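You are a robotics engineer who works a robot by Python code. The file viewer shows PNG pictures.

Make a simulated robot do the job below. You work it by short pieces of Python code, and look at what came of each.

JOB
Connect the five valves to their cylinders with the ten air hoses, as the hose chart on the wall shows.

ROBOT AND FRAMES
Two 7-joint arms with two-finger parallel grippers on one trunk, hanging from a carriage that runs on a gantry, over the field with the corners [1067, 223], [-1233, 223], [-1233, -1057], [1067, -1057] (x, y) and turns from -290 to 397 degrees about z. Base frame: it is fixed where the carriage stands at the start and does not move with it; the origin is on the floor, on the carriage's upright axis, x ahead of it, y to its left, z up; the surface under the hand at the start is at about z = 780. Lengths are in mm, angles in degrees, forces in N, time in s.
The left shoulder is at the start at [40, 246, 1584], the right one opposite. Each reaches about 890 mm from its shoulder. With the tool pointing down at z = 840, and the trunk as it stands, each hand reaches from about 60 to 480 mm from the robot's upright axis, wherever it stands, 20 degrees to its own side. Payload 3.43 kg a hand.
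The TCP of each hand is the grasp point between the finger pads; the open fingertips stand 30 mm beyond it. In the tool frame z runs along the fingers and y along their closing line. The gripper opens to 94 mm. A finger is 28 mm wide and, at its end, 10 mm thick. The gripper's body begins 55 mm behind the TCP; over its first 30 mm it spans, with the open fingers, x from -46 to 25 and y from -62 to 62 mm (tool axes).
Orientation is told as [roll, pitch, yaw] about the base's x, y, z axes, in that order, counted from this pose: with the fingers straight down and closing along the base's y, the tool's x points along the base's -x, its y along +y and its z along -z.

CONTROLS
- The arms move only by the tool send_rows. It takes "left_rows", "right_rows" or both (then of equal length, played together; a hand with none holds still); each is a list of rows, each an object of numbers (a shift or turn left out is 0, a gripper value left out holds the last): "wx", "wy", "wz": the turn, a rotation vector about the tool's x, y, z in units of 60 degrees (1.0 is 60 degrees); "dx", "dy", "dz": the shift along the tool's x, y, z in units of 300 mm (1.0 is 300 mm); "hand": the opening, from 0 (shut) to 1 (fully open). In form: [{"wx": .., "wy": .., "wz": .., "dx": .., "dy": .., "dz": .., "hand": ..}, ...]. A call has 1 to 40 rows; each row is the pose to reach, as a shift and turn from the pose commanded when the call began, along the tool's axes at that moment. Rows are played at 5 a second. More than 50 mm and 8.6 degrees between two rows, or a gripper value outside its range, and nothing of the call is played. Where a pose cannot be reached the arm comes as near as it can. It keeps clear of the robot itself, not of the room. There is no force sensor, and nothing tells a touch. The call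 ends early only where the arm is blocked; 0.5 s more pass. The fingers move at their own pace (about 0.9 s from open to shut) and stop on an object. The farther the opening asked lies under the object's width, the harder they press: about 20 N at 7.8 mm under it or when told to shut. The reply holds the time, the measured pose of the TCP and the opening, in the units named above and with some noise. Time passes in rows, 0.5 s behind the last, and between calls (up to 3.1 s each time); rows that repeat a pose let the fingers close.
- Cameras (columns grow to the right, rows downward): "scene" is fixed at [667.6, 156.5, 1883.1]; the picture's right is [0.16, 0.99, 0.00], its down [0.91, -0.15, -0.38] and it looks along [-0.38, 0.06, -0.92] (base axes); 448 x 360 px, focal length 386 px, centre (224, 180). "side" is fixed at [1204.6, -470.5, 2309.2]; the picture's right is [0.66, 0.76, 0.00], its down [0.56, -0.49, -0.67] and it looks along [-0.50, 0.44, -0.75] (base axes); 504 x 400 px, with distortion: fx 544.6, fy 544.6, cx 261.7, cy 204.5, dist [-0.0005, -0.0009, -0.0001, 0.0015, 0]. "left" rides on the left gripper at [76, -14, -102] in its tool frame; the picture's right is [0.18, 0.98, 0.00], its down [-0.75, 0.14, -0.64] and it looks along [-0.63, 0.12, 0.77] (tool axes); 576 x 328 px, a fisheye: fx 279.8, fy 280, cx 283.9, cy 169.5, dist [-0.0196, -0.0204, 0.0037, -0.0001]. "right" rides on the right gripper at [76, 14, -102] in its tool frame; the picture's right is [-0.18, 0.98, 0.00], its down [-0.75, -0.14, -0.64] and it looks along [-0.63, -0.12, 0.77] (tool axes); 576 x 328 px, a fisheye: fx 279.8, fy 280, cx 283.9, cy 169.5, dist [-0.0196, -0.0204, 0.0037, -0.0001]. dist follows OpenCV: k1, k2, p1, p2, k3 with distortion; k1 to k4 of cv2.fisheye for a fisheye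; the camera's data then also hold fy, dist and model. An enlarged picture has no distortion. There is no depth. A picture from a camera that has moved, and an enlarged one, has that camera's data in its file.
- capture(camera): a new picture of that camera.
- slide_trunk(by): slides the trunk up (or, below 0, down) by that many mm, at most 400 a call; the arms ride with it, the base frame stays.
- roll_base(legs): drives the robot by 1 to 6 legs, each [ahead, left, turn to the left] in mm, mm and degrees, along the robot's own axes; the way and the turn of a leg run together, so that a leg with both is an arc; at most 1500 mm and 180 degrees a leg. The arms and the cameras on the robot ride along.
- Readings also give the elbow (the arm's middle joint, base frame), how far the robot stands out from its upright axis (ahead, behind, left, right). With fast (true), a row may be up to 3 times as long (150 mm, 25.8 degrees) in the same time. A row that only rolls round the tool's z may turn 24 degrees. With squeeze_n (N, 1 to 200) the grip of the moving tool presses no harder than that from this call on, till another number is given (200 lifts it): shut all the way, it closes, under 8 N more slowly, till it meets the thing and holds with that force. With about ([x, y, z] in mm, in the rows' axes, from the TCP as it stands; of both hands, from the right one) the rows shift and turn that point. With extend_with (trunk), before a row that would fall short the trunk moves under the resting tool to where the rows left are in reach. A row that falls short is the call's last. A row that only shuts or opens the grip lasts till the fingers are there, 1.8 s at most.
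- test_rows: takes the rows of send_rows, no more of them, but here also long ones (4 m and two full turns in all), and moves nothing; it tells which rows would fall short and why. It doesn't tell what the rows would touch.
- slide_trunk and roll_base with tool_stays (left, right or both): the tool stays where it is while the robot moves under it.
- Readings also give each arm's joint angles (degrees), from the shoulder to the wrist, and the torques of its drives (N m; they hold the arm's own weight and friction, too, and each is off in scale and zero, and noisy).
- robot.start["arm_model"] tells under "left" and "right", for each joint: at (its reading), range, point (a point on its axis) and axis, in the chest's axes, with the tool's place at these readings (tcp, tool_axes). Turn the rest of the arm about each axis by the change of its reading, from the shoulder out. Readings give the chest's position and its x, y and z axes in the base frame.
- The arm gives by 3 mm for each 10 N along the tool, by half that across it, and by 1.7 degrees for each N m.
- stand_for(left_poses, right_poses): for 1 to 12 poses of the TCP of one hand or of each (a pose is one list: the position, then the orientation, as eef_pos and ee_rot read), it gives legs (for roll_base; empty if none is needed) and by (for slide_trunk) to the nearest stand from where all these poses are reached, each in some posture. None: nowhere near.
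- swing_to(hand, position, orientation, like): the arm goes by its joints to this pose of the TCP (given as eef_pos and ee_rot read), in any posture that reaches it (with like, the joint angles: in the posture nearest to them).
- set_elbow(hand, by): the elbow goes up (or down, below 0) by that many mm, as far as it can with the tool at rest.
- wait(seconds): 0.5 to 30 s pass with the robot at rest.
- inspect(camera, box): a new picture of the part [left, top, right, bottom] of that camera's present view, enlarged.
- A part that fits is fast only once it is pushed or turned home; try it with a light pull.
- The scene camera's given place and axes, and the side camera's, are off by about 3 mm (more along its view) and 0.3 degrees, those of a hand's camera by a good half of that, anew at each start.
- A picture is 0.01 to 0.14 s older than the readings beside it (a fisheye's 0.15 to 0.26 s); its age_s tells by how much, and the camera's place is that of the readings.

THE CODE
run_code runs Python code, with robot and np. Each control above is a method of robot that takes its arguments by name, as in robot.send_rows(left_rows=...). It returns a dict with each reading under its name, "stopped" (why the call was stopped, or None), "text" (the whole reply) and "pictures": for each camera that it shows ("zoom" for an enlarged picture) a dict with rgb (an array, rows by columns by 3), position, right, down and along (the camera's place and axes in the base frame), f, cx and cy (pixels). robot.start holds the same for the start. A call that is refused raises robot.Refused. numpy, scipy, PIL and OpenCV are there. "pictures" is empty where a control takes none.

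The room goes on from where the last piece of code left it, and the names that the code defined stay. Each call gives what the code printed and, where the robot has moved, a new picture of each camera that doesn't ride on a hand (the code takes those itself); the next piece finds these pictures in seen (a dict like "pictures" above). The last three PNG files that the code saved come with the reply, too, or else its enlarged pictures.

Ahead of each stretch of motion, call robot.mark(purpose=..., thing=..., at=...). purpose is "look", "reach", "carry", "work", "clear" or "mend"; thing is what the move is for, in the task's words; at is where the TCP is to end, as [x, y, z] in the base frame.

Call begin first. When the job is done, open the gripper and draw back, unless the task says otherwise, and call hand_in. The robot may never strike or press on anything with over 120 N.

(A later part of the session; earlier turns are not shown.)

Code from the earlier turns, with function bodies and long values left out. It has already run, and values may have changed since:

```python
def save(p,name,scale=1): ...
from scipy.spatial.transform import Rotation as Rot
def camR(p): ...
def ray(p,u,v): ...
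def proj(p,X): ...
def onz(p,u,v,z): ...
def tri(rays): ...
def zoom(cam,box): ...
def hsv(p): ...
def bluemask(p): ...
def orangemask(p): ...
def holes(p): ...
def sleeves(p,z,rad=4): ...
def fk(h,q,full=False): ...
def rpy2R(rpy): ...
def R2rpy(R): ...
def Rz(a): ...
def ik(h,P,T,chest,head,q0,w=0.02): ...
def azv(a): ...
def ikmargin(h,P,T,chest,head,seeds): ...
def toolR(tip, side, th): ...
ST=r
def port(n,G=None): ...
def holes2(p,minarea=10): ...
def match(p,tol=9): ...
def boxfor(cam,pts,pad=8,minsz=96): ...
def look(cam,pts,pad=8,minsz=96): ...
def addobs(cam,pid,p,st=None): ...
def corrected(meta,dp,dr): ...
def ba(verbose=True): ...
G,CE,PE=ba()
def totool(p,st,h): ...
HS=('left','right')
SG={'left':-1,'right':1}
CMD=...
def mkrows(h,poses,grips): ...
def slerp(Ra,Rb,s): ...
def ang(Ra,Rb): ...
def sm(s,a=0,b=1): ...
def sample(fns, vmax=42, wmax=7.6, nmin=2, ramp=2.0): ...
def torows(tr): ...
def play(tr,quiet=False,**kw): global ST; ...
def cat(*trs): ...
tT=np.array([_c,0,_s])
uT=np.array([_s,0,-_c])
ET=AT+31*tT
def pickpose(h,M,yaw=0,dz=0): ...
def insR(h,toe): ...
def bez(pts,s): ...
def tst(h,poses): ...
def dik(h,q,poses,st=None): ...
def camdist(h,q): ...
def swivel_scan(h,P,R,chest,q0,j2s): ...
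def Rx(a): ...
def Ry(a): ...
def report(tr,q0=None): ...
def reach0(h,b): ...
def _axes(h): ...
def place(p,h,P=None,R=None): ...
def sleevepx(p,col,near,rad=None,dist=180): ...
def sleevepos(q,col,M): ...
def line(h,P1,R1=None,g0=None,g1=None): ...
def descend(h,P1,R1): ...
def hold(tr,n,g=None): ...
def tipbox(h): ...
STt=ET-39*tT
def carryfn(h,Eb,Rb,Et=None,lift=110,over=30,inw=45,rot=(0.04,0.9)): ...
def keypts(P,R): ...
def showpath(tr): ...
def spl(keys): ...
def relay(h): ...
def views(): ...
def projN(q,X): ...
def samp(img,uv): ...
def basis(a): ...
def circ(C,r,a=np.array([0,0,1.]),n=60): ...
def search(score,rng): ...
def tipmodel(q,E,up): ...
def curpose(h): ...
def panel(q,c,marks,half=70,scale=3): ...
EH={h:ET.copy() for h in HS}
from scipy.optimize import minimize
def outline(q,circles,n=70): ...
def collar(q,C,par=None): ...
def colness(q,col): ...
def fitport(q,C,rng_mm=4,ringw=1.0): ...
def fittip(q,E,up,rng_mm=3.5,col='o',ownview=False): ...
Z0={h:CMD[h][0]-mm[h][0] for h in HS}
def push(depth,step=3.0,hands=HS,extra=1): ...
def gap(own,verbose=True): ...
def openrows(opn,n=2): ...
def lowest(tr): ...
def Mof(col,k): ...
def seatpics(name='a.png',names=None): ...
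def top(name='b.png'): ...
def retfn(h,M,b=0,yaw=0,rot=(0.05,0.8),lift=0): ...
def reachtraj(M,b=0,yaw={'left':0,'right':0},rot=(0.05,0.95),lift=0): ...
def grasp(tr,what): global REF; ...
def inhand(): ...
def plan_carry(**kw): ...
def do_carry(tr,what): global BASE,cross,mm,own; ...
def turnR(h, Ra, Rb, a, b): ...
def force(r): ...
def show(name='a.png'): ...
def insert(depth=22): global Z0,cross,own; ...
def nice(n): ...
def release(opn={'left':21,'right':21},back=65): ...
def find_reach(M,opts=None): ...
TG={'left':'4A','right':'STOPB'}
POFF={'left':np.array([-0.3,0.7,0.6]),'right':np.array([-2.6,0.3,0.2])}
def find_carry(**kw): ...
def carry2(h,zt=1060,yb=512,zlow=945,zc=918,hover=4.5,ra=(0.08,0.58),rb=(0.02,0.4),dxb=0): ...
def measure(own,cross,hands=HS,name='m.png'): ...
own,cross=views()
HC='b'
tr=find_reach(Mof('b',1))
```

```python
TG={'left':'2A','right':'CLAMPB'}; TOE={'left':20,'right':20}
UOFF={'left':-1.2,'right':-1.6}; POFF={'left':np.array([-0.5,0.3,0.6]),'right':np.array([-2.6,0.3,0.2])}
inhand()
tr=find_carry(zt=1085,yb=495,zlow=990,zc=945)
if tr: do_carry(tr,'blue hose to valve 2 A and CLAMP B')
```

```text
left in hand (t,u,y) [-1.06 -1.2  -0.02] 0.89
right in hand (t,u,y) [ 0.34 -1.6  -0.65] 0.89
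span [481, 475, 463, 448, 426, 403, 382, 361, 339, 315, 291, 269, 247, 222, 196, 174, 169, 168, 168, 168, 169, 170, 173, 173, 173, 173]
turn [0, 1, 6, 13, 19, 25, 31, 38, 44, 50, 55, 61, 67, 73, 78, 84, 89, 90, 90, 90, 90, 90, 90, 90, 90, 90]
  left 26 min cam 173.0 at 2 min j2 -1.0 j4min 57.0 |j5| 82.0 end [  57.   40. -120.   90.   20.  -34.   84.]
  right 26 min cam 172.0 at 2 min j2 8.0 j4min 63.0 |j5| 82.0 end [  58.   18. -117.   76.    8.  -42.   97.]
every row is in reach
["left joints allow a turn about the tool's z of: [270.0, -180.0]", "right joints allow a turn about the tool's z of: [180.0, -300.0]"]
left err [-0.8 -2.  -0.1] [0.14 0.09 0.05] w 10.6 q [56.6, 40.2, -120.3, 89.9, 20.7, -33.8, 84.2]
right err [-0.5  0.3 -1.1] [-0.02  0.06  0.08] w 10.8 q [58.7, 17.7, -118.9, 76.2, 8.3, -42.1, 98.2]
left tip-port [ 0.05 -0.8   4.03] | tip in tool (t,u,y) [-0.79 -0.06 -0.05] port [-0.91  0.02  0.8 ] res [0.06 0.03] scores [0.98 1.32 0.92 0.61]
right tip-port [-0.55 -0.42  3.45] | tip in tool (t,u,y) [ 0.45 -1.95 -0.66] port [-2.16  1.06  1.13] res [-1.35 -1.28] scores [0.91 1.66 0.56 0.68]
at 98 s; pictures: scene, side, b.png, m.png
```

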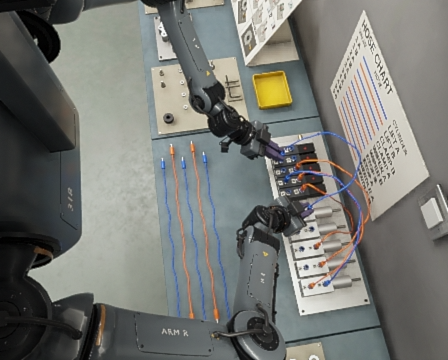

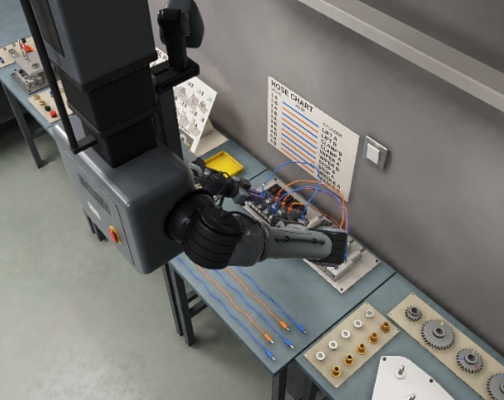

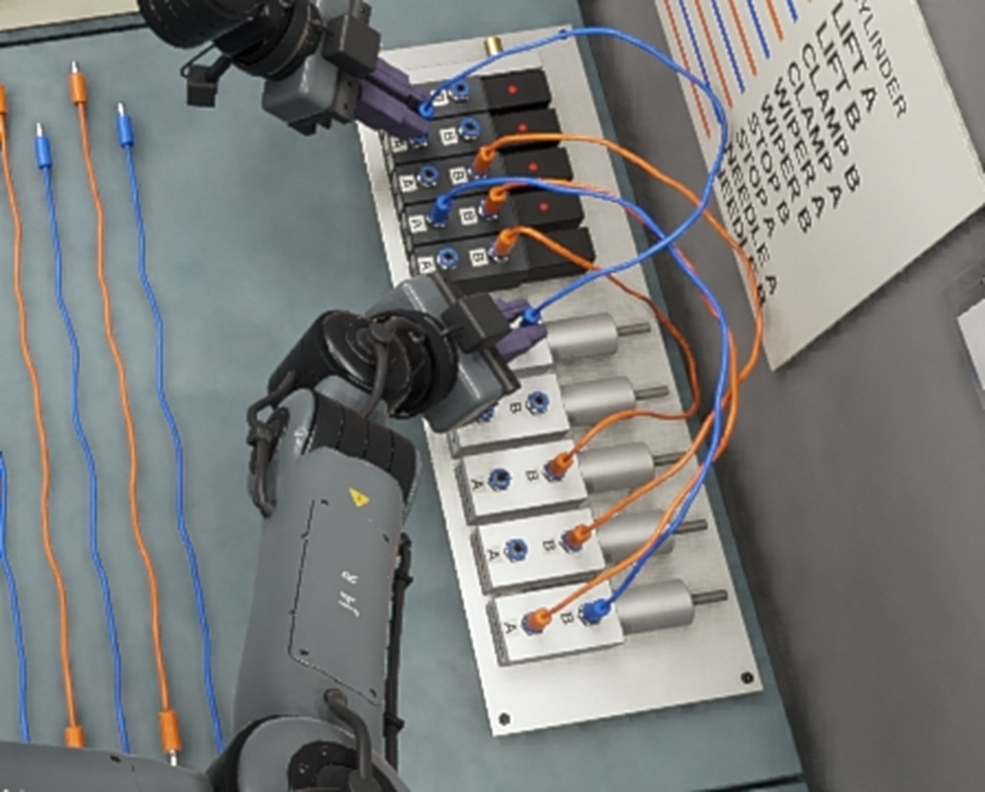

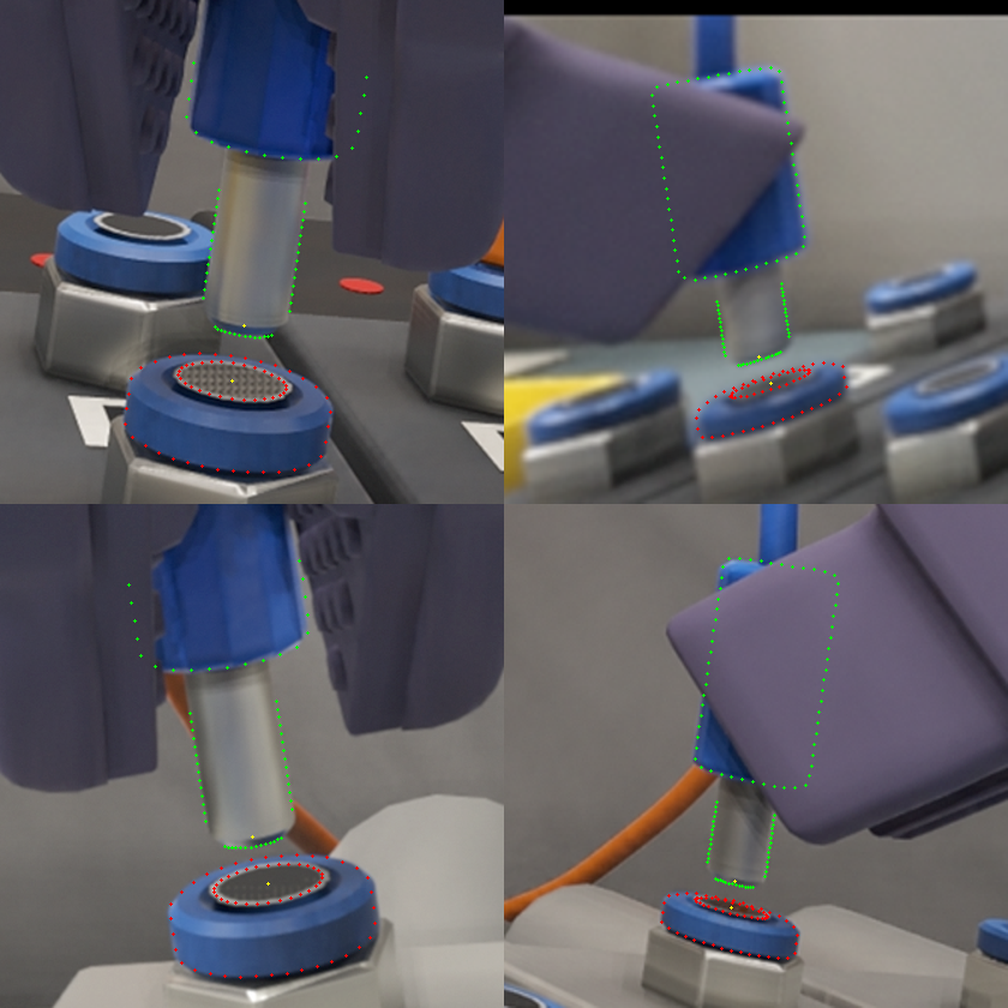

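```python
def fixcam(p,c): return dict(corrected(p,CE[c][:3],CE[c][3:]))
def trace(pts,col='b',box=(215,125,385,330),scale=2.2,sbox=(235,140,375,270),name='a.png'):
    a=fixcam(zoom('scene',box),'scene'); b=fixcam(zoom('side',sbox),'side'); cm=colness(b,col); save(b,name,2)
    for u,v in pts:
        o,d=ray(a,u/scale,v/scale); zs=np.arange(835,1100,1.); X=o+d*((zs-o[2])/d[2])[:,None]; s=samp(cm,projN(b,X))
        pk=[i for i in range(1,len(s)-1) if s[i]>0.55 and s[i]>=s[i-1] and s[i]>s[i+1]]
        print((u,v),[X[i].round().astype(int).tolist() for i in pk])
trace([(435,95),(455,78),(480,61),(520,45),(580,32),(640,45),(700,80),(725,150),(690,215),(640,252),(590,275),(550,297)])
save(robot.capture(camera='right')['pictures']['right']['rgb'][::-1,::-1].copy(),'b.png',2)
```

```text
(435, 95) [[186, 415, 856], [194, 410, 873], [199, 408, 883], [206, 404, 899], [208, 403, 902], [212, 401, 911], [217, 398, 921], [221, 396, 930], [225, 394, 939], [230, 391, 949], [234, 389, 958], [236, 388, 962], [238, 387, 967], [241, 385, 973], [243, 384, 976], [246, 383, 983]]
(455, 78) [[171, 435, 849], [172, 434, 852], [177, 431, 862], [182, 429, 872], [187, 426, 882], [192, 423, 893], [197, 420, 903], [202, 418, 913], [206, 415, 922], [210, 413, 929], [211, 413, 932], [215, 410, 940]]
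(480, 61) [[174, 449, 879], [178, 447, 886], [182, 444, 895], [184, 443, 898], [186, 442, 903], [188, 441, 907]]
(520, 45) [[187, 468, 922], [191, 466, 929], [193, 464, 933], [198, 461, 944]]
(580, 32) [[203, 499, 961]]
(640, 45) [[221, 537, 963], [268, 498, 1059]]
(700, 80) [[256, 570, 966], [305, 520, 1075]]
(725, 150) [[306, 575, 958]]
(690, 215) [[323, 569, 883], [331, 559, 907], [336, 553, 921], [341, 547, 936], [368, 516, 1012]]
(640, 252) [[357, 512, 920], [379, 486, 989]]
(590, 275) [[369, 473, 923], [370, 471, 928], [374, 467, 939], [412, 427, 1062]]
(550, 297) [[377, 445, 912], [379, 443, 919]]
at 98 s; pictures: a.png, b.png
```

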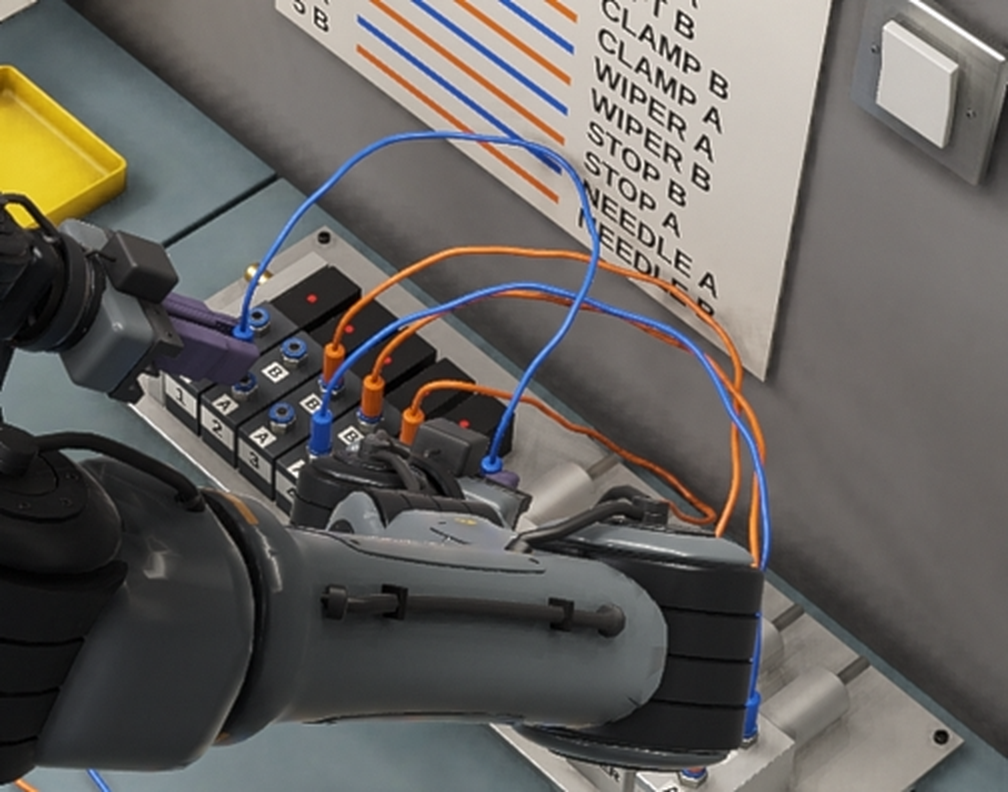

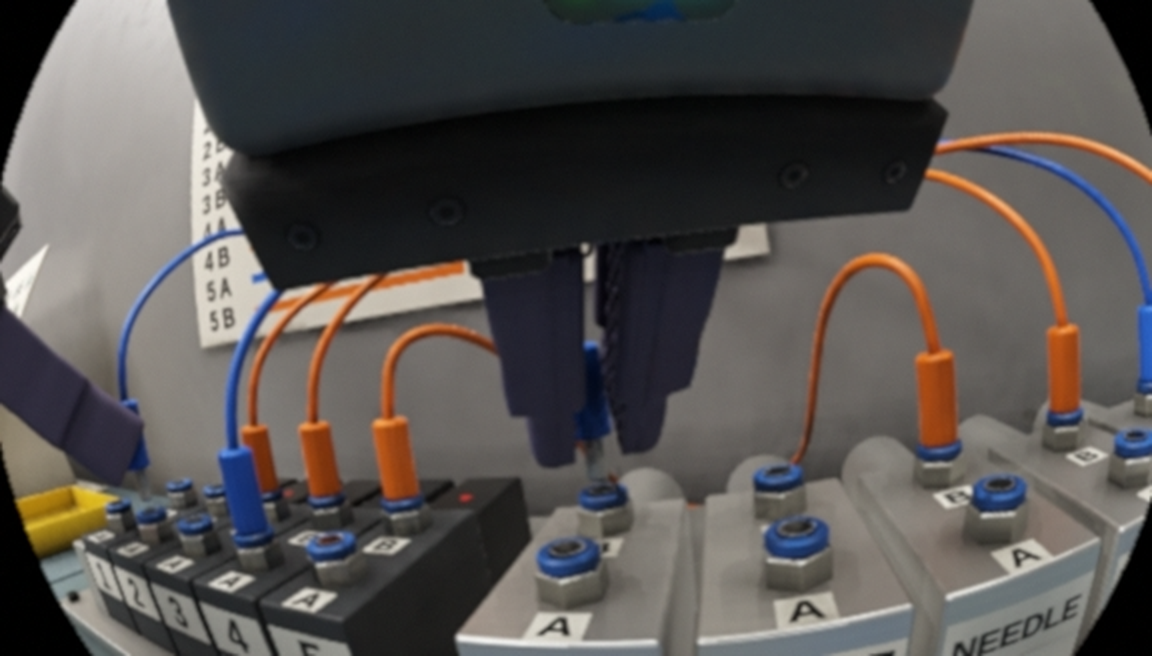

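```python
g=insert()
```

```text
["left joints allow a turn about the tool's z of: [270.0, -190.0]", "right joints allow a turn about the tool's z of: [180.0, -300.0]"]
left err [-0.8 -1.8  7.1] [ 1.25 -0.65  0.17] w 10.8 q [54.4, 37.6, -121.4, 85.1, 24.3, -32.0, 84.4]
right err [ 0.4 -0.   6.4] [ 0.97  0.55 -0.27] w 10.8 q [57.0, 15.6, -121.1, 71.6, 11.7, -40.5, 98.6]
{'left': (7.4, 2.6), 'right': (4.9, -4.4)}
left gap -0.69 slip in grip -0.91 scores 0.25 0.33
right gap -0.41 slip in grip -0.14 scores 0.25 0.37
at 100 s; pictures: scene, side, a.png
```

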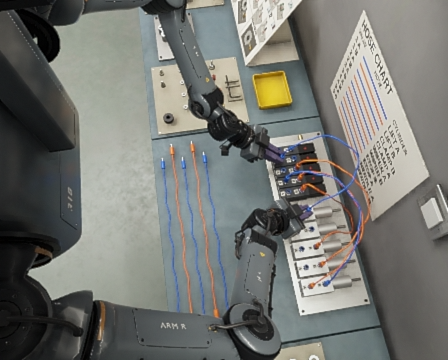

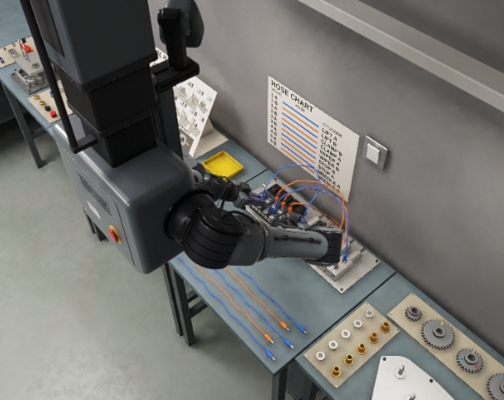

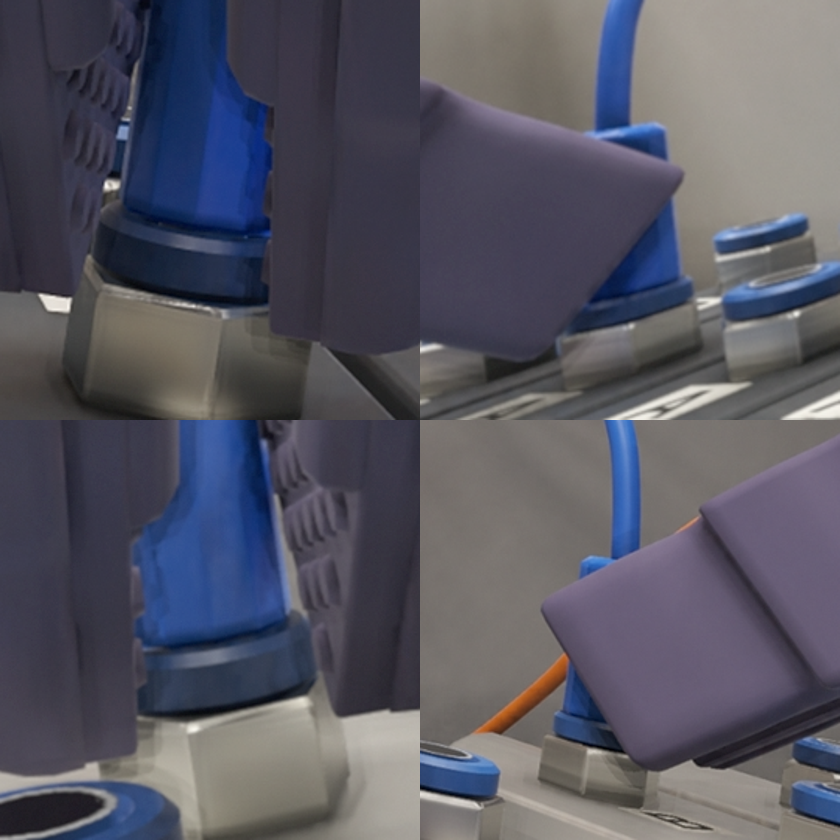

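```python
r=release(); seatpics('c.png'); top()
HC='o'; tr=find_reach(Mof('o',3))
if tr: r=grasp(tr,'fourth orange hose, both ends'); print([r[h+'_elbow'] for h in HS])
```

```text
["left joints allow a turn about the tool's z of: [260.0, -180.0]", "right joints allow a turn about the tool's z of: [180.0, -300.0]"]
left err [-0.1  1.4  1.1] [0.02 0.34 0.18] w 20.7 q [57.7, 46.8, -124.0, 100.8, 26.7, -37.3, 78.3]
right err [0.2 0.  0.6] [-0.18  0.21 -0.09] w 20.9 q [61.5, 23.9, -122.4, 90.4, 12.6, -49.5, 95.9]
{} every row is in reach
  left 20 min cam 169.0 at 4 min j2 7.0 j4min 78.0 |j5| 84.0 end [  59.    7. -136.   78.  -80.  -27.   92.]
  right 20 min cam 173.0 at 2 min j2 1.0 j4min 76.0 |j5| 84.0 end [  59.    1. -138.   76.  -80.  -22.   95.]
["left joints allow a turn about the tool's z of: [270.0, -80.0]", "right joints allow a turn about the tool's z of: [80.0, -270.0]"]
left err [0.9 1.5 0.8] [-0.15  0.2   0.23] w 10.7 q [59.7, 5.1, -138.8, 78.1, -78.3, -24.4, 93.4]
right err [ 0.8 -2.1 -1.2] [-0.  -0.1 -0.2] w 10.9 q [59.7, -0.6, -140.5, 75.8, -78.4, -19.7, 96.3]
[[115.5, 187.0, 1238.6], [590.1, 189.9, 1240.0]]
at 107 s; pictures: scene, side, c.png, b.png, a.png
```

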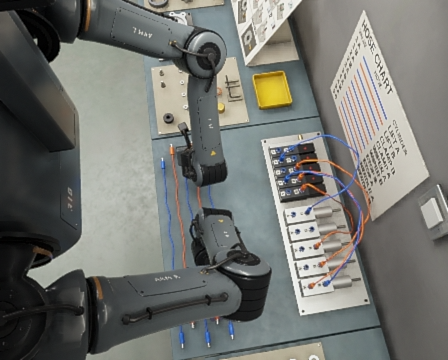

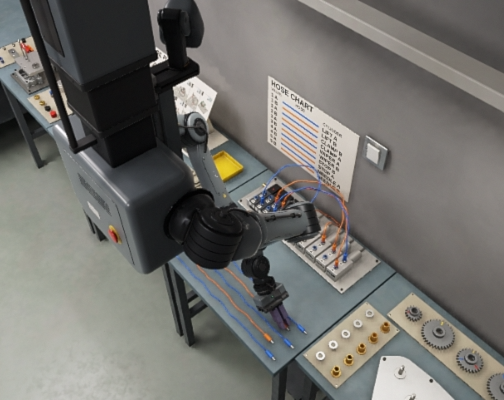

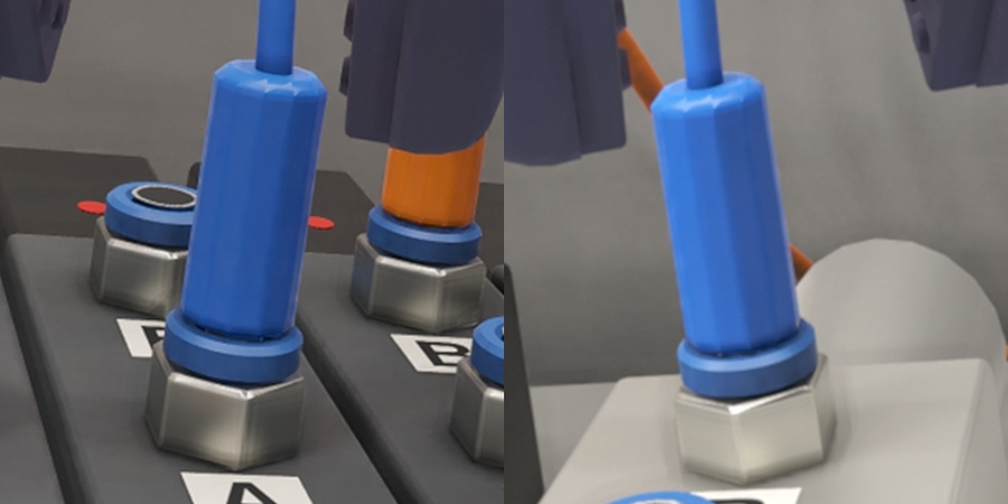

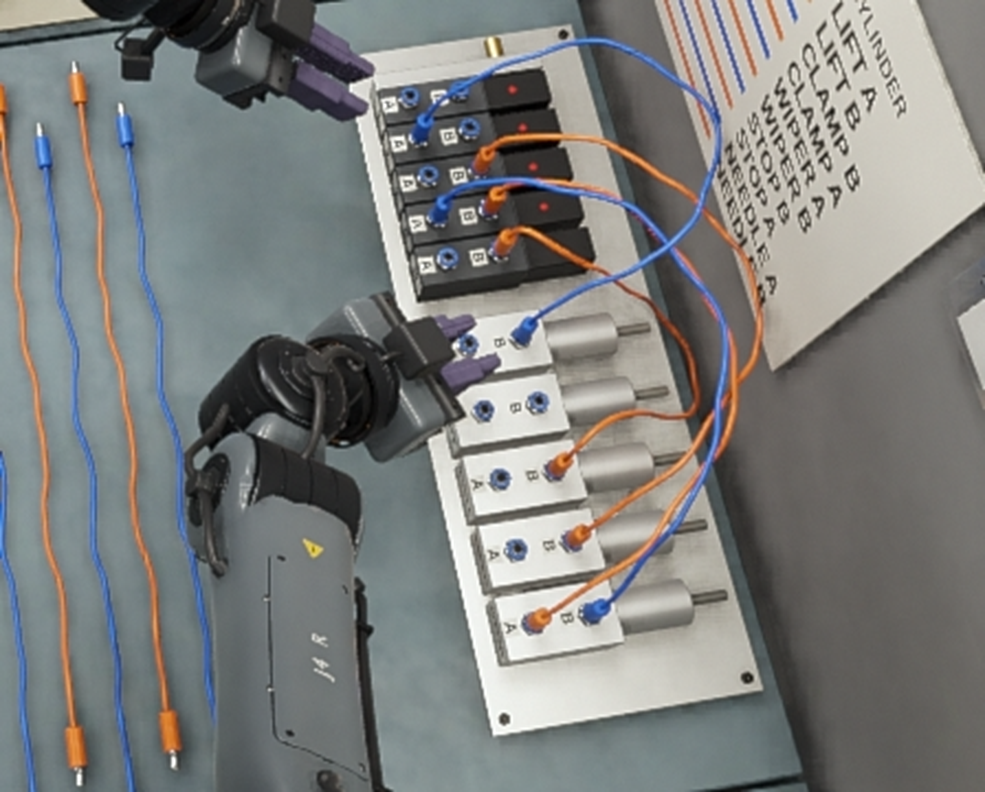

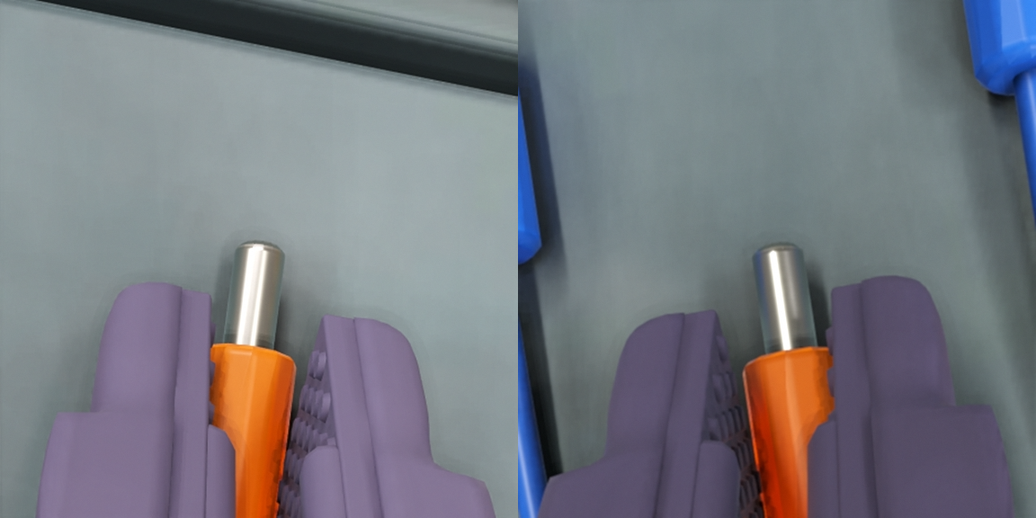

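```python
sc0,sd0=robot.start['pictures']['scene'],robot.start['pictures']['side']
b0=onz(sc0,246,65,780); print('board front foot',b0,onz(sd0,192,159,780),'back foot',onz(sc0,298,58,780))
o,d=ray(sd0,217,93); print('board top corner',o+d*(b0[0]-o[0])/d[0])
def carry3(h,tail,zt=1060,yb=495,hover=4.5,ra=(0.03,0.5),rb=(0.05,0.55),x4=None):
    Pa,Ra=CMD[h]; Rb=insR(h,TOE[h]); St=EH[h]-39*tT; Sa=Pa+Ra@St; T=port(TG[h])+POFF[h]; Sb=T+[0,0,39+hover]; i=-SG[h]
    x4=Sb[0] if x4 is None else x4
    dx=(x4-Sa[0])*i; x1=Sa[0]+i*10; x2=Sa[0]+i*max(28,dx*.3); x3=Sa[0]+i*max(42,dx*.7); x4=Sa[0]+i*max(42,dx)
    ym=Sa[1]+(400-Sa[1])*.5
    keys=[Sa,[x1,Sa[1],850],[x2,Sa[1]+(400-Sa[1])*.14,935],[x3,ym,zt-45],[x4,400,zt],[x4,yb-25,zt-5]]+[Sb+np.array(t) for t in tail]+[Sb]
    f=spl(keys); k=9/(len(keys)-1)
    def g(s):
        R=turnR(h,Ra,Rb,sm(s/k,*ra),sm(s/k,*rb)); return f(s)-R@St,R,None
    return g
def find_carry3(tails,x4={},**kw):
    for ra,rb in (((0.03,0.5),(0.05,0.55)),((0.02,0.45),(0.08,0.58)),((0.08,0.58),(0.02,0.45)),((0.01,0.4),(0.15,0.62))):
        tr=sample({h:carry3(h,tails[h],ra=ra,rb=rb,x4=x4.get(h),**kw) for h in HS},vmax=40,ramp=3.5)
        print('span',[int(np.linalg.norm((a[0]+a[1]@STt)-(b[0]+b[1]@STt))) for a,b in zip(tr['left'],tr['right'])])
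        report(tr); t_=robot.test_rows(**torows(tr))['text']; print(t_)
        if 'every row' in t_: return tr
def armpts(tr,h):
    ch=np.array(ST['chest position']); Rc=np.array(ST['chest axes']).T
    for e,q in zip(tr[h],dik(h,ST[h+'_joint angles'],[e[:2] for e in tr[h]])):
        pts=fk(h,q,True)[2]@Rc.T+ch; print('S',(e[0]+e[1]@STt).round(),'wrist',pts[5].round(),'j5',pts[4].round(),'elbow',pts[3].round())
TG={'left':'2B','right':'CLAMPA'}; TOE={'left':58,'right':20}
UOFF={'left':-0.8,'right':-1.7}; POFF={'left':np.array([-0.7,0.2,0.7]),'right':np.array([-2.3,0.8,0.8])}
inhand()
tails={'left':[[-38,45,160],[-44,14,95],[-42,-8,30],[-20,-6,7]],'right':[[0,92,160],[0,66,115],[0,20,75],[0,2,25]]}
tr=find_carry3(tails,x4={'left':180},zt=1100)
if tr: armpts(tr,'left')
```

```text
board front foot [-201.88  374.45  780.  ] [-203.07  375.43  780.  ] back foot [-202.81  562.58  780.  ]
board top corner [-201.88  523.09 1036.85]
left in hand (t,u,y) [-0.24 -0.8  -0.31] 0.81
right in hand (t,u,y) [ 0.45 -1.7  -0.32] 0.87
span [481, 477, 468, 457, 440, 421, 403, 385, 367, 346, 325, 304, 284, 263, 238, 215, 199, 199, 199, 204, 210, 214, 215, 217, 206, 190, 178, 174]
  left 28 min cam 176.0 at 9 min j2 5.0 j4min 68.0 |j5| 81.0 end [  61.   38. -116.   68.    5.   15.   68.]
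  right 28 min cam 180.0 at 1 min j2 -0.0 j4min 78.0 |j5| 81.0 end [  66.   15. -132.   84.   10.  -49.  109.]
every row is in reach
S [113. 142. 791.] wrist [235. 142. 963.] j5 [ 283.  175. 1016.] elbow [ 111.  189. 1242.]
S [115. 142. 807.] wrist [237. 142. 979.] j5 [ 285.  174. 1032.] elbow [ 106.  195. 1252.]
S [119. 142. 834.] wrist [ 231.  141. 1013.] j5 [ 277.  174. 1067.] elbow [  85.  206. 1275.]
S [124. 143. 861.] wrist [ 216.  137. 1051.] j5 [ 256.  172. 1108.] elbow [  52.  213. 1303.]
S [128. 150. 882.] wrist [ 199.  139. 1081.] j5 [ 231.  176. 1142.] elbow [  18.  213. 1328.]
S [133. 160. 902.] wrist [ 182.  143. 1107.] j5 [ 203.  181. 1172.] elbow [ -17.  205. 1351.]
S [137. 171. 921.] wrist [ 164.  148. 1130.] j5 [ 173.  186. 1198.] elbow [ -53.  190. 1371.]
S [141. 181. 941.] wrist [ 146.  153. 1150.] j5 [ 142.  188. 1220.] elbow [ -88.  169. 1387.]
S [144. 194. 964.] wrist [ 128.  161. 1172.] j5 [ 113.  189. 1243.] elbow [-119.  143. 1402.]
S [148. 211. 990.] wrist [ 111.  172. 1194.] j5 [  86.  192. 1266.] elbow [-144.  115. 1415.]
S [ 151.  230. 1016.] wrist [  95.  185. 1214.] j5 [  63.  195. 1285.] elbow [-163.   90. 1423.]
S [ 155.  250. 1038.] wrist [  80.  199. 1229.] j5 [  44.  201. 1298.] elbow [-174.   70. 1427.]
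S [ 159.  271. 1055.] wrist [  66.  215. 1237.] j5 [  27.  208. 1304.] elbow [-181.   57. 1427.]
S [ 164.  296. 1068.] wrist [  55.  233. 1239.] j5 [  14.  219. 1303.] elbow [-183.   53. 1426.]
S [ 169.  326. 1082.] wrist [  47.  258. 1240.] j5 [   5.  236. 1302.] elbow [-181.   58. 1424.]
S [ 175.  360. 1093.] wrist [  42.  286. 1239.] j5 [  -1.  257. 1298.] elbow [-175.   69. 1422.]
S [ 179.  395. 1100.] wrist [  36.  315. 1233.] j5 [  -6.  280. 1289.] elbow [-167.   82. 1416.]
S [ 179.  433. 1099.] wrist [  32.  345. 1222.] j5 [  -9.  305. 1275.] elbow [-155.   99. 1408.]
S [ 179.  470. 1095.] wrist [  33.  379. 1217.] j5 [  -4.  335. 1270.] elbow [-138.  122. 1403.]
S [ 173.  483. 1064.] wrist [  28.  392. 1186.] j5 [  -7.  346. 1239.] elbow [-126.  134. 1387.]
S [ 168.  479. 1026.] wrist [  22.  388. 1149.] j5 [ -11.  342. 1203.] elbow [-119.  137. 1368.]
S [165. 460. 993.] wrist [  19.  368. 1116.] j5 [ -15.  324. 1170.] elbow [-119.  131. 1352.]
S [165. 444. 957.] wrist [  19.  353. 1080.] j5 [ -15.  309. 1135.] elbow [-114.  130. 1333.]
S [166. 432. 921.] wrist [  20.  341. 1044.] j5 [ -13.  297. 1099.] elbow [-104.  129. 1311.]
S [176. 432. 901.] wrist [  30.  341. 1023.] j5 [  -3.  296. 1078.] elbow [ -90.  134. 1295.]
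S [191. 434. 891.] wrist [  45.  343. 1014.] j5 [  11.  299. 1068.] elbow [ -79.  139. 1286.]
S [204. 438. 886.] wrist [  58.  346. 1009.] j5 [  23.  302. 1063.] elbow [ -69.  143. 1281.]
S [209. 440. 885.] wrist [  63.  348. 1008.] j5 [  28.  305. 1062.] elbow [ -66.  145. 1279.]
at 107 s; pictures: scene, side
```

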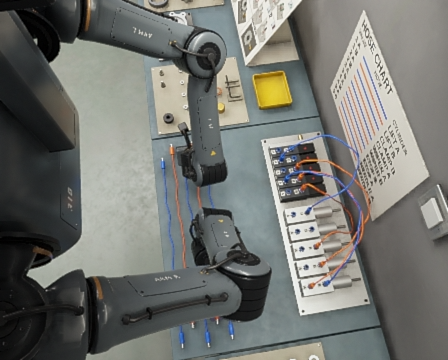

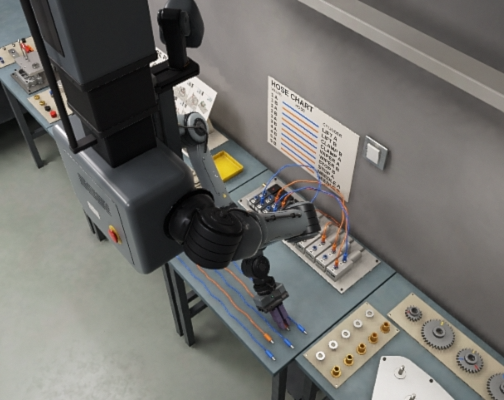

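```python
do_carry(tr,'orange hose to valve 2 B and CLAMP A')
```

```text
["left joints allow a turn about the tool's z of: [260.0, -220.0]", "right joints allow a turn about the tool's z of: [180.0, -300.0]"]
left err [ 0.7 -1.4 -0.7] [-0.11  0.17  0.  ] w 10.6 q [57.3, 39.5, -109.2, 68.4, 0.1, 15.1, 63.2]
right err [-0.1 -0.   0.5] [-0.07  0.18  0.23] w 10.9 q [61.7, 17.9, -126.2, 83.4, 11.9, -47.9, 101.6]
left tip-port [-1.13 -0.5   3.27] | tip in tool (t,u,y) [ 0.11 -1.31 -0.11] port [0.76 1.14 1.58] res [-2.12 -2.38] scores [1.01 1.23 1.02 0.58]
right tip-port [-0.81 -0.86  5.51] | tip in tool (t,u,y) [ 0.2  -1.13 -0.31] port [-1.31  1.12  0.04] res [1.27 1.2 ] scores [0.93 1.47 0.74 0.64]
at 113 s; pictures: scene, side, b.png, m.png
```

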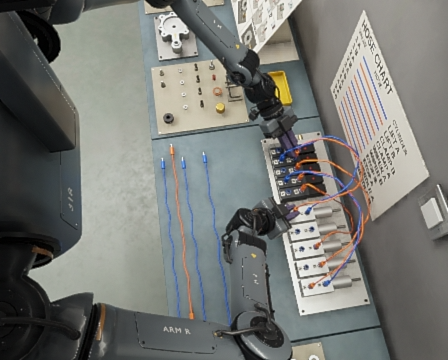

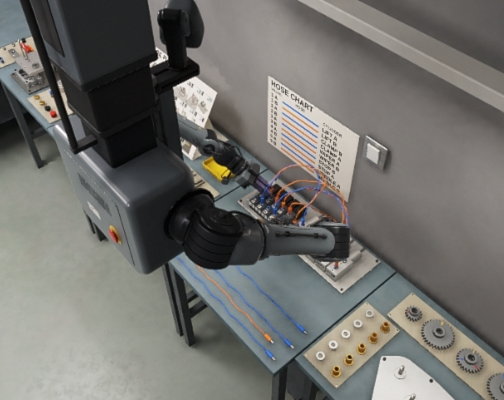

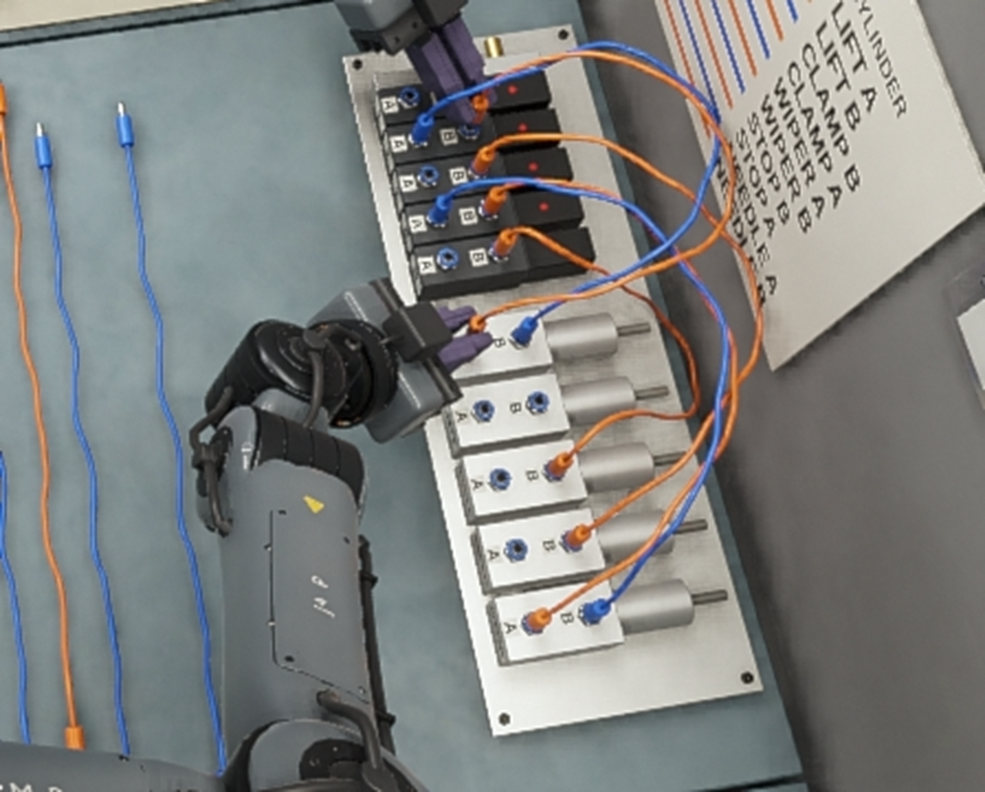

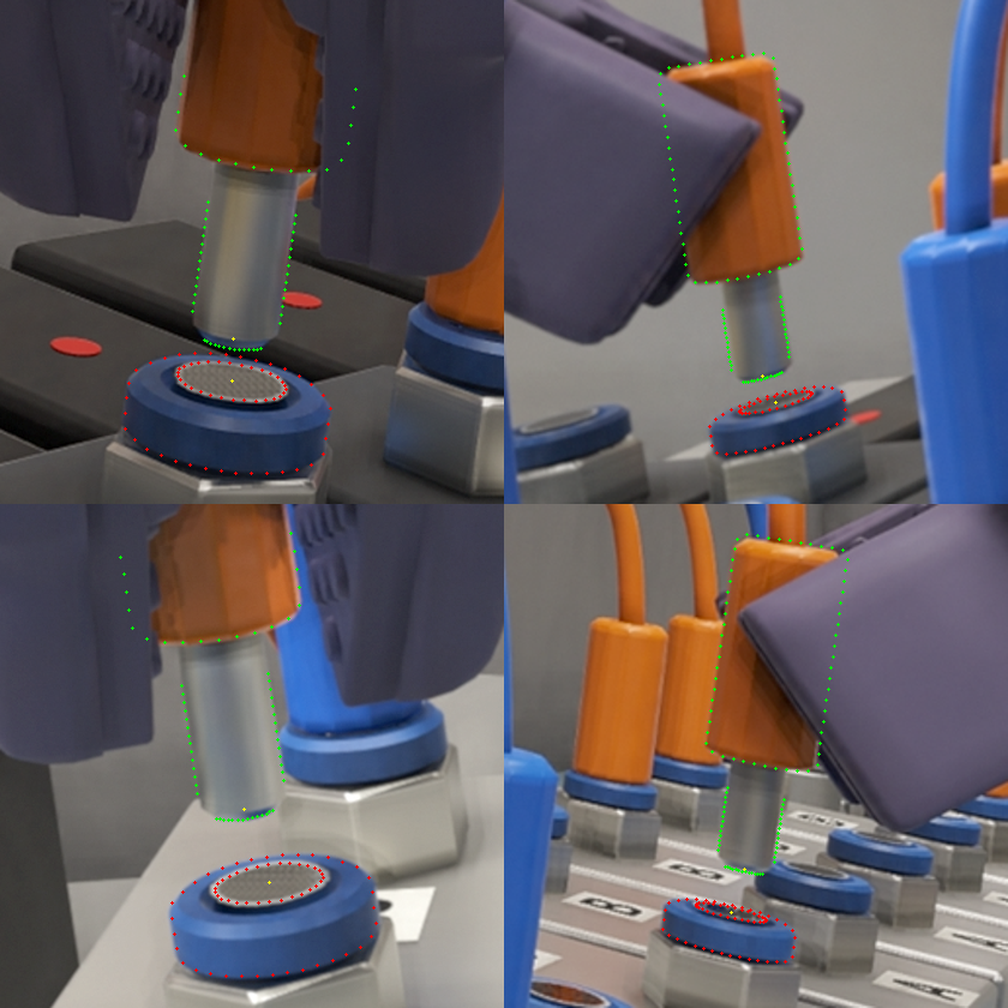

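```python
g=insert()
```

```text
["left joints allow a turn about the tool's z of: [260.0, -240.0]", "right joints allow a turn about the tool's z of: [180.0, -300.0]"]
left err [3.7 1.7 8.4] [ 0.63 -1.49 -0.61] w 10.6 q [54.5, 37.0, -108.0, 63.1, 2.2, 18.6, 62.5]
right err [ 0.2 -0.3  6.7] [ 1.04  0.65 -0.09] w 10.7 q [59.0, 16.1, -127.7, 78.7, 16.1, -46.3, 100.4]
{'left': (11.7, 18.0), 'right': (6.4, -3.3)}
left gap 6.18 slip in grip 2.17 scores 0.40 0.37
right gap -0.14 slip in grip 0.42 scores 0.50 0.39
at 116 s; pictures: scene, side, a.png
```

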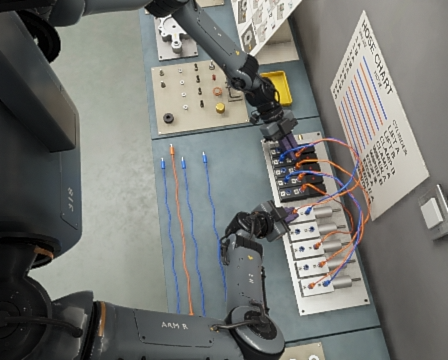

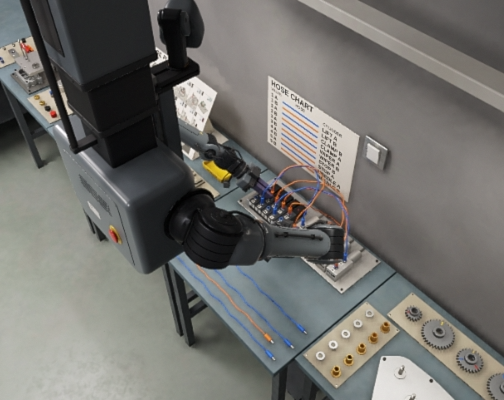

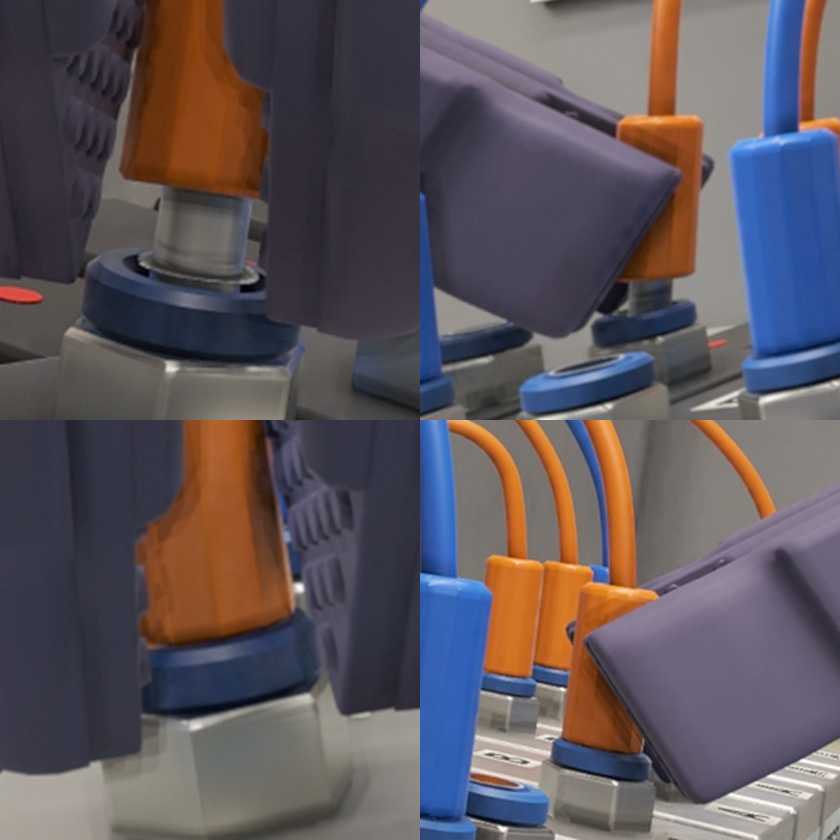

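```python
own,cross=views()
def fitplug(h,pics,E0,a0,col):
    # pics: list of placed pictures with a pixel shift each; plug given by tip end E and axis a (tilts in degrees about x, y)
    cms=[colness(q,col) for q,d in pics]
    def axis(x): return Rot.from_rotvec(np.radians([x[3],x[4],0])).apply(a0)
    def model(x,q):
        a=axis(x); B=E0+a0*13+x[:3]
        return outline(q,[circ(B,5.3,a),circ(B+a*.7,5.9,a),circ(B+a*25.3,5.9,a),circ(B+a*26,5.3,a)],n=160)
    def cost(x,w):
        s=0
        for (q,d),cm in zip(pics,cms):
            Pp,N=model(x,q); k=q['f']/((E0-q['position'])@q['along']); ww=max(1,w*k); s+=(samp(cm,Pp+d-ww*N)-samp(cm,Pp+d+ww*N)).mean()
        return -s
    best=None
    for t0 in ((0,0),(-4,6),(4,-6)):
        x=np.r_[0,0,0,t0].astype(float)
        for w in (1.2,.5,.2): x=minimize(cost,x,args=(w,),method='Nelder-Mead',options=dict(initial_simplex=np.vstack([x,x+np.diag([1,1,1,3,3])*w]),maxiter=500,xatol=.02,fatol=1e-4)).x
        if best is None or cost(x,.2)<cost(best,.2): best=x
    x=best; return E0+a0*13+x[:3],axis(x),[model(x,q)[0][::2]+d for q,d in pics],cost(x,.2)
def measpose(h): return np.array(ST[h+'_eef_pos']),rpy2R(ST[h+'_ee_rot'])
def plugstate(h,gap0,name='m.png'):
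    o=HS[1-HS.index(h)]; C=port(TG[h]); pics=[]; ms=[]
    for q in (place(own[h],h,*measpose(h)),place(cross[h],o,*measpose(o))):
        k=q['f']/((C-q['position'])@q['along']); bl=colness(q,'b'); Pc,Nc=collar(q,C)
        d,s=search(lambda D:(samp(bl,Pc+D[:,None]-1.5*Nc)-samp(bl,Pc+D[:,None]+1.5*Nc)).mean(1),int(5*k)); pics.append((q,d)); ms.append(Pc[::2]+d); print('collar shift mm',d/k,round(s,2))
    B,a,pts,c=fitplug(h,pics,C+[0,0,gap0-13],np.array([0,0,1.]),HC)
    print('sleeve bottom - port',B-C,'axis',a.round(3).tolist(),'lean',np.degrees(np.arccos(a[2])).round(1),'cost',c)
    row=[]
    for (q,d),m1,m2,hf in zip(pics,pts,ms,(17,26)):
        k=q['f']/((C-q['position'])@q['along']); row.append(panel(q,projN(q,[C+[0,0,hf*.5]])[0]+d,[(m1,(0,255,0)),(m2,(255,0,0))],half=int(hf*k)))
    save(np.hstack(row),name,1.5); return B-C,a
B,a=plugstate('left',6)
save(look('scene',[port('2B')+[0,0,20]],minsz=60),'a.png',2); save(look('side',[port('2B')+[0,0,20]],minsz=60),'b.png',2)
```

```text
collar shift mm [-1.1  -0.78] 0.16
collar shift mm [-0.29 -2.51] 0.39
sleeve bottom - port [1.53 1.33 4.6 ] axis [0.107, 0.116, 0.987] lean 9.1 cost -0.5506054540847598
at 116 s; pictures: m.png, a.png, b.png
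```

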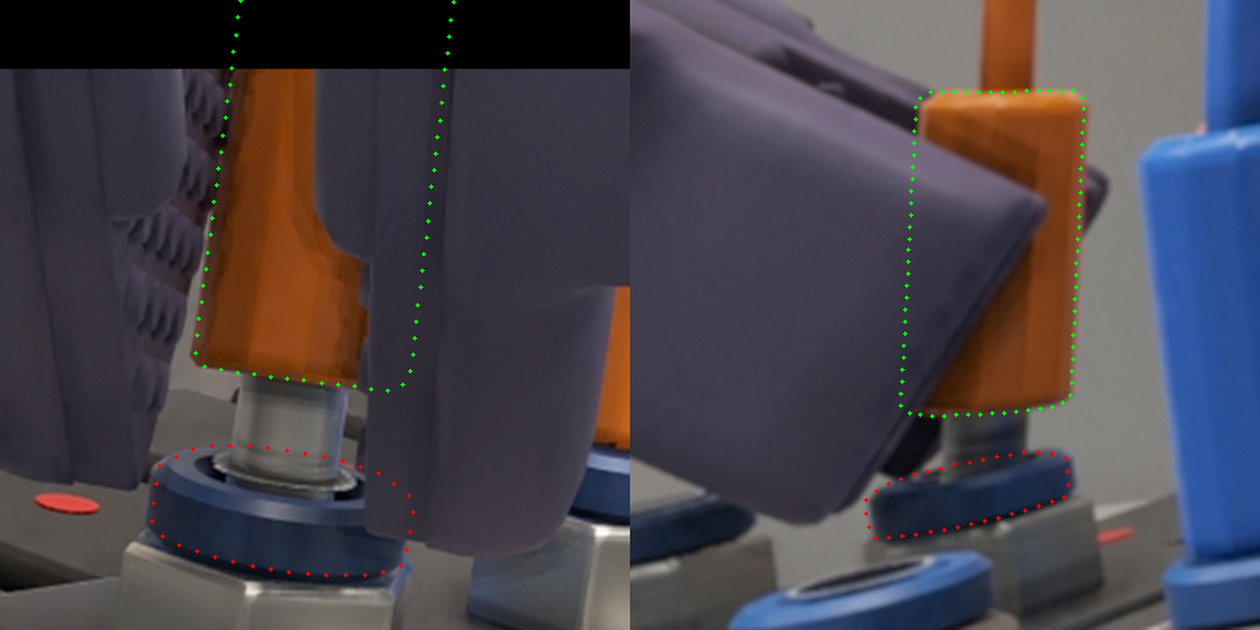

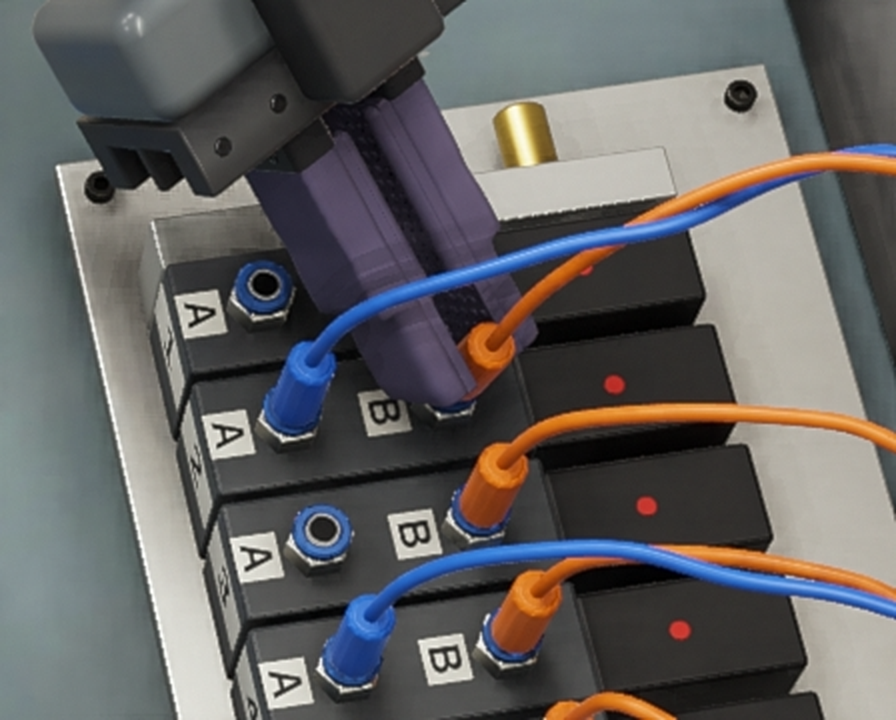

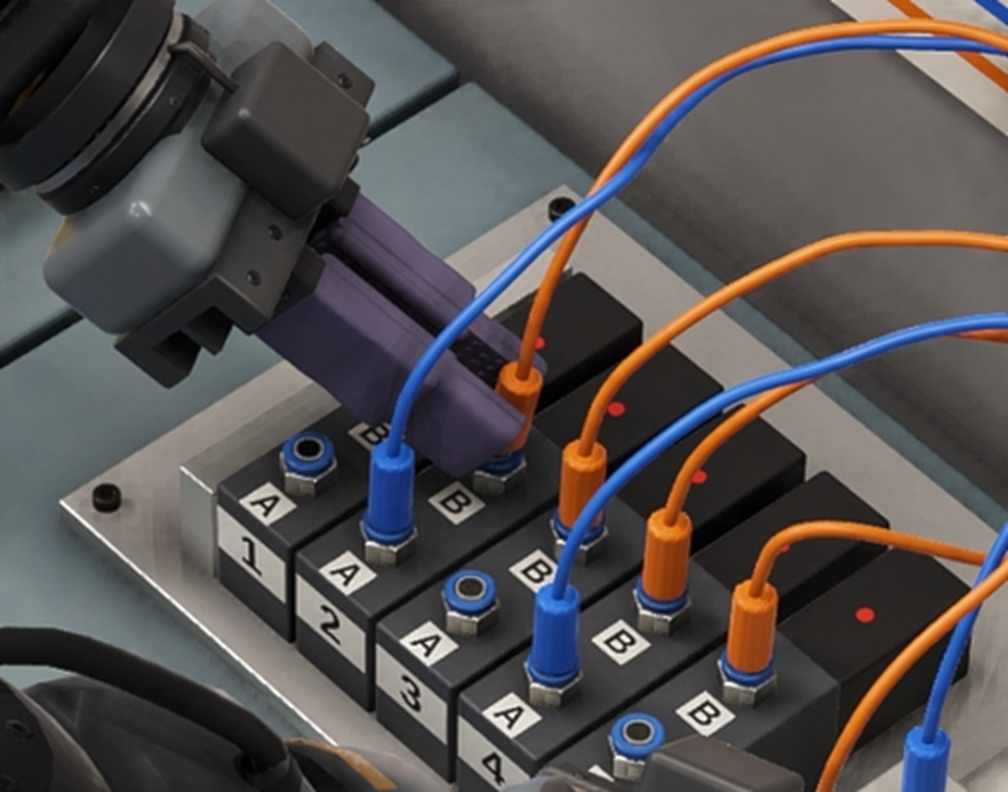

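```python
R=CMD['left'][1]; bk=azv(-90-TOE['left']); Rr=CMD['right'][1]
robot.mark(purpose='mend',thing='straighten the plug in valve 2 B and grip it anew',at=[float(v) for v in Z0['left']-[0,0,8]])
L=[(Z0['left']-[0,0,17]+bk*.5,R,None),(Z0['left']-[0,0,13.5]+bk*1.5,R,None),(Z0['left']-[0,0,13]+bk*2,R,None),(Z0['left']-[0,0,13]+bk*2,R,None),(Z0['left']-[0,0,13]+bk*2,R,17),(Z0['left']-[0,0,10]+bk*.5,R,17),(Z0['left']-[0,0,8],R,17)]
Rt=[(Z0['right']-[0,0,d],Rr,None) for d in (18,14.5,14.5,14.5,14.5,14.5,14.5)]
r=play({'left':L,'right':Rt})
own,cross=views(); B,a=plugstate('left',5)
```

```text
["left joints allow a turn about the tool's z of: [260.0, -230.0]", "right joints allow a turn about the tool's z of: [180.0, -300.0]"]
left err [-0.9 -0.8  0.1] [-0.11 -0.07  0.15] w 17.5 q [55.7, 38.2, -108.1, 65.7, 0.2, 15.9, 62.7]
right err [-0.3  0.2  0.7] [0.1  0.31 0.31] w 10.9 q [59.1, 16.5, -126.5, 79.1, 14.0, -46.0, 100.6]
collar shift mm [-1.13  0.59] 0.37
collar shift mm [ 1.11 -1.16] 0.52
sleeve bottom - port [0.04 0.26 5.04] axis [0.02, 0.036, 0.999] lean 2.4 cost -0.6444011488206085
at 118 s; pictures: scene, side, m.png
```

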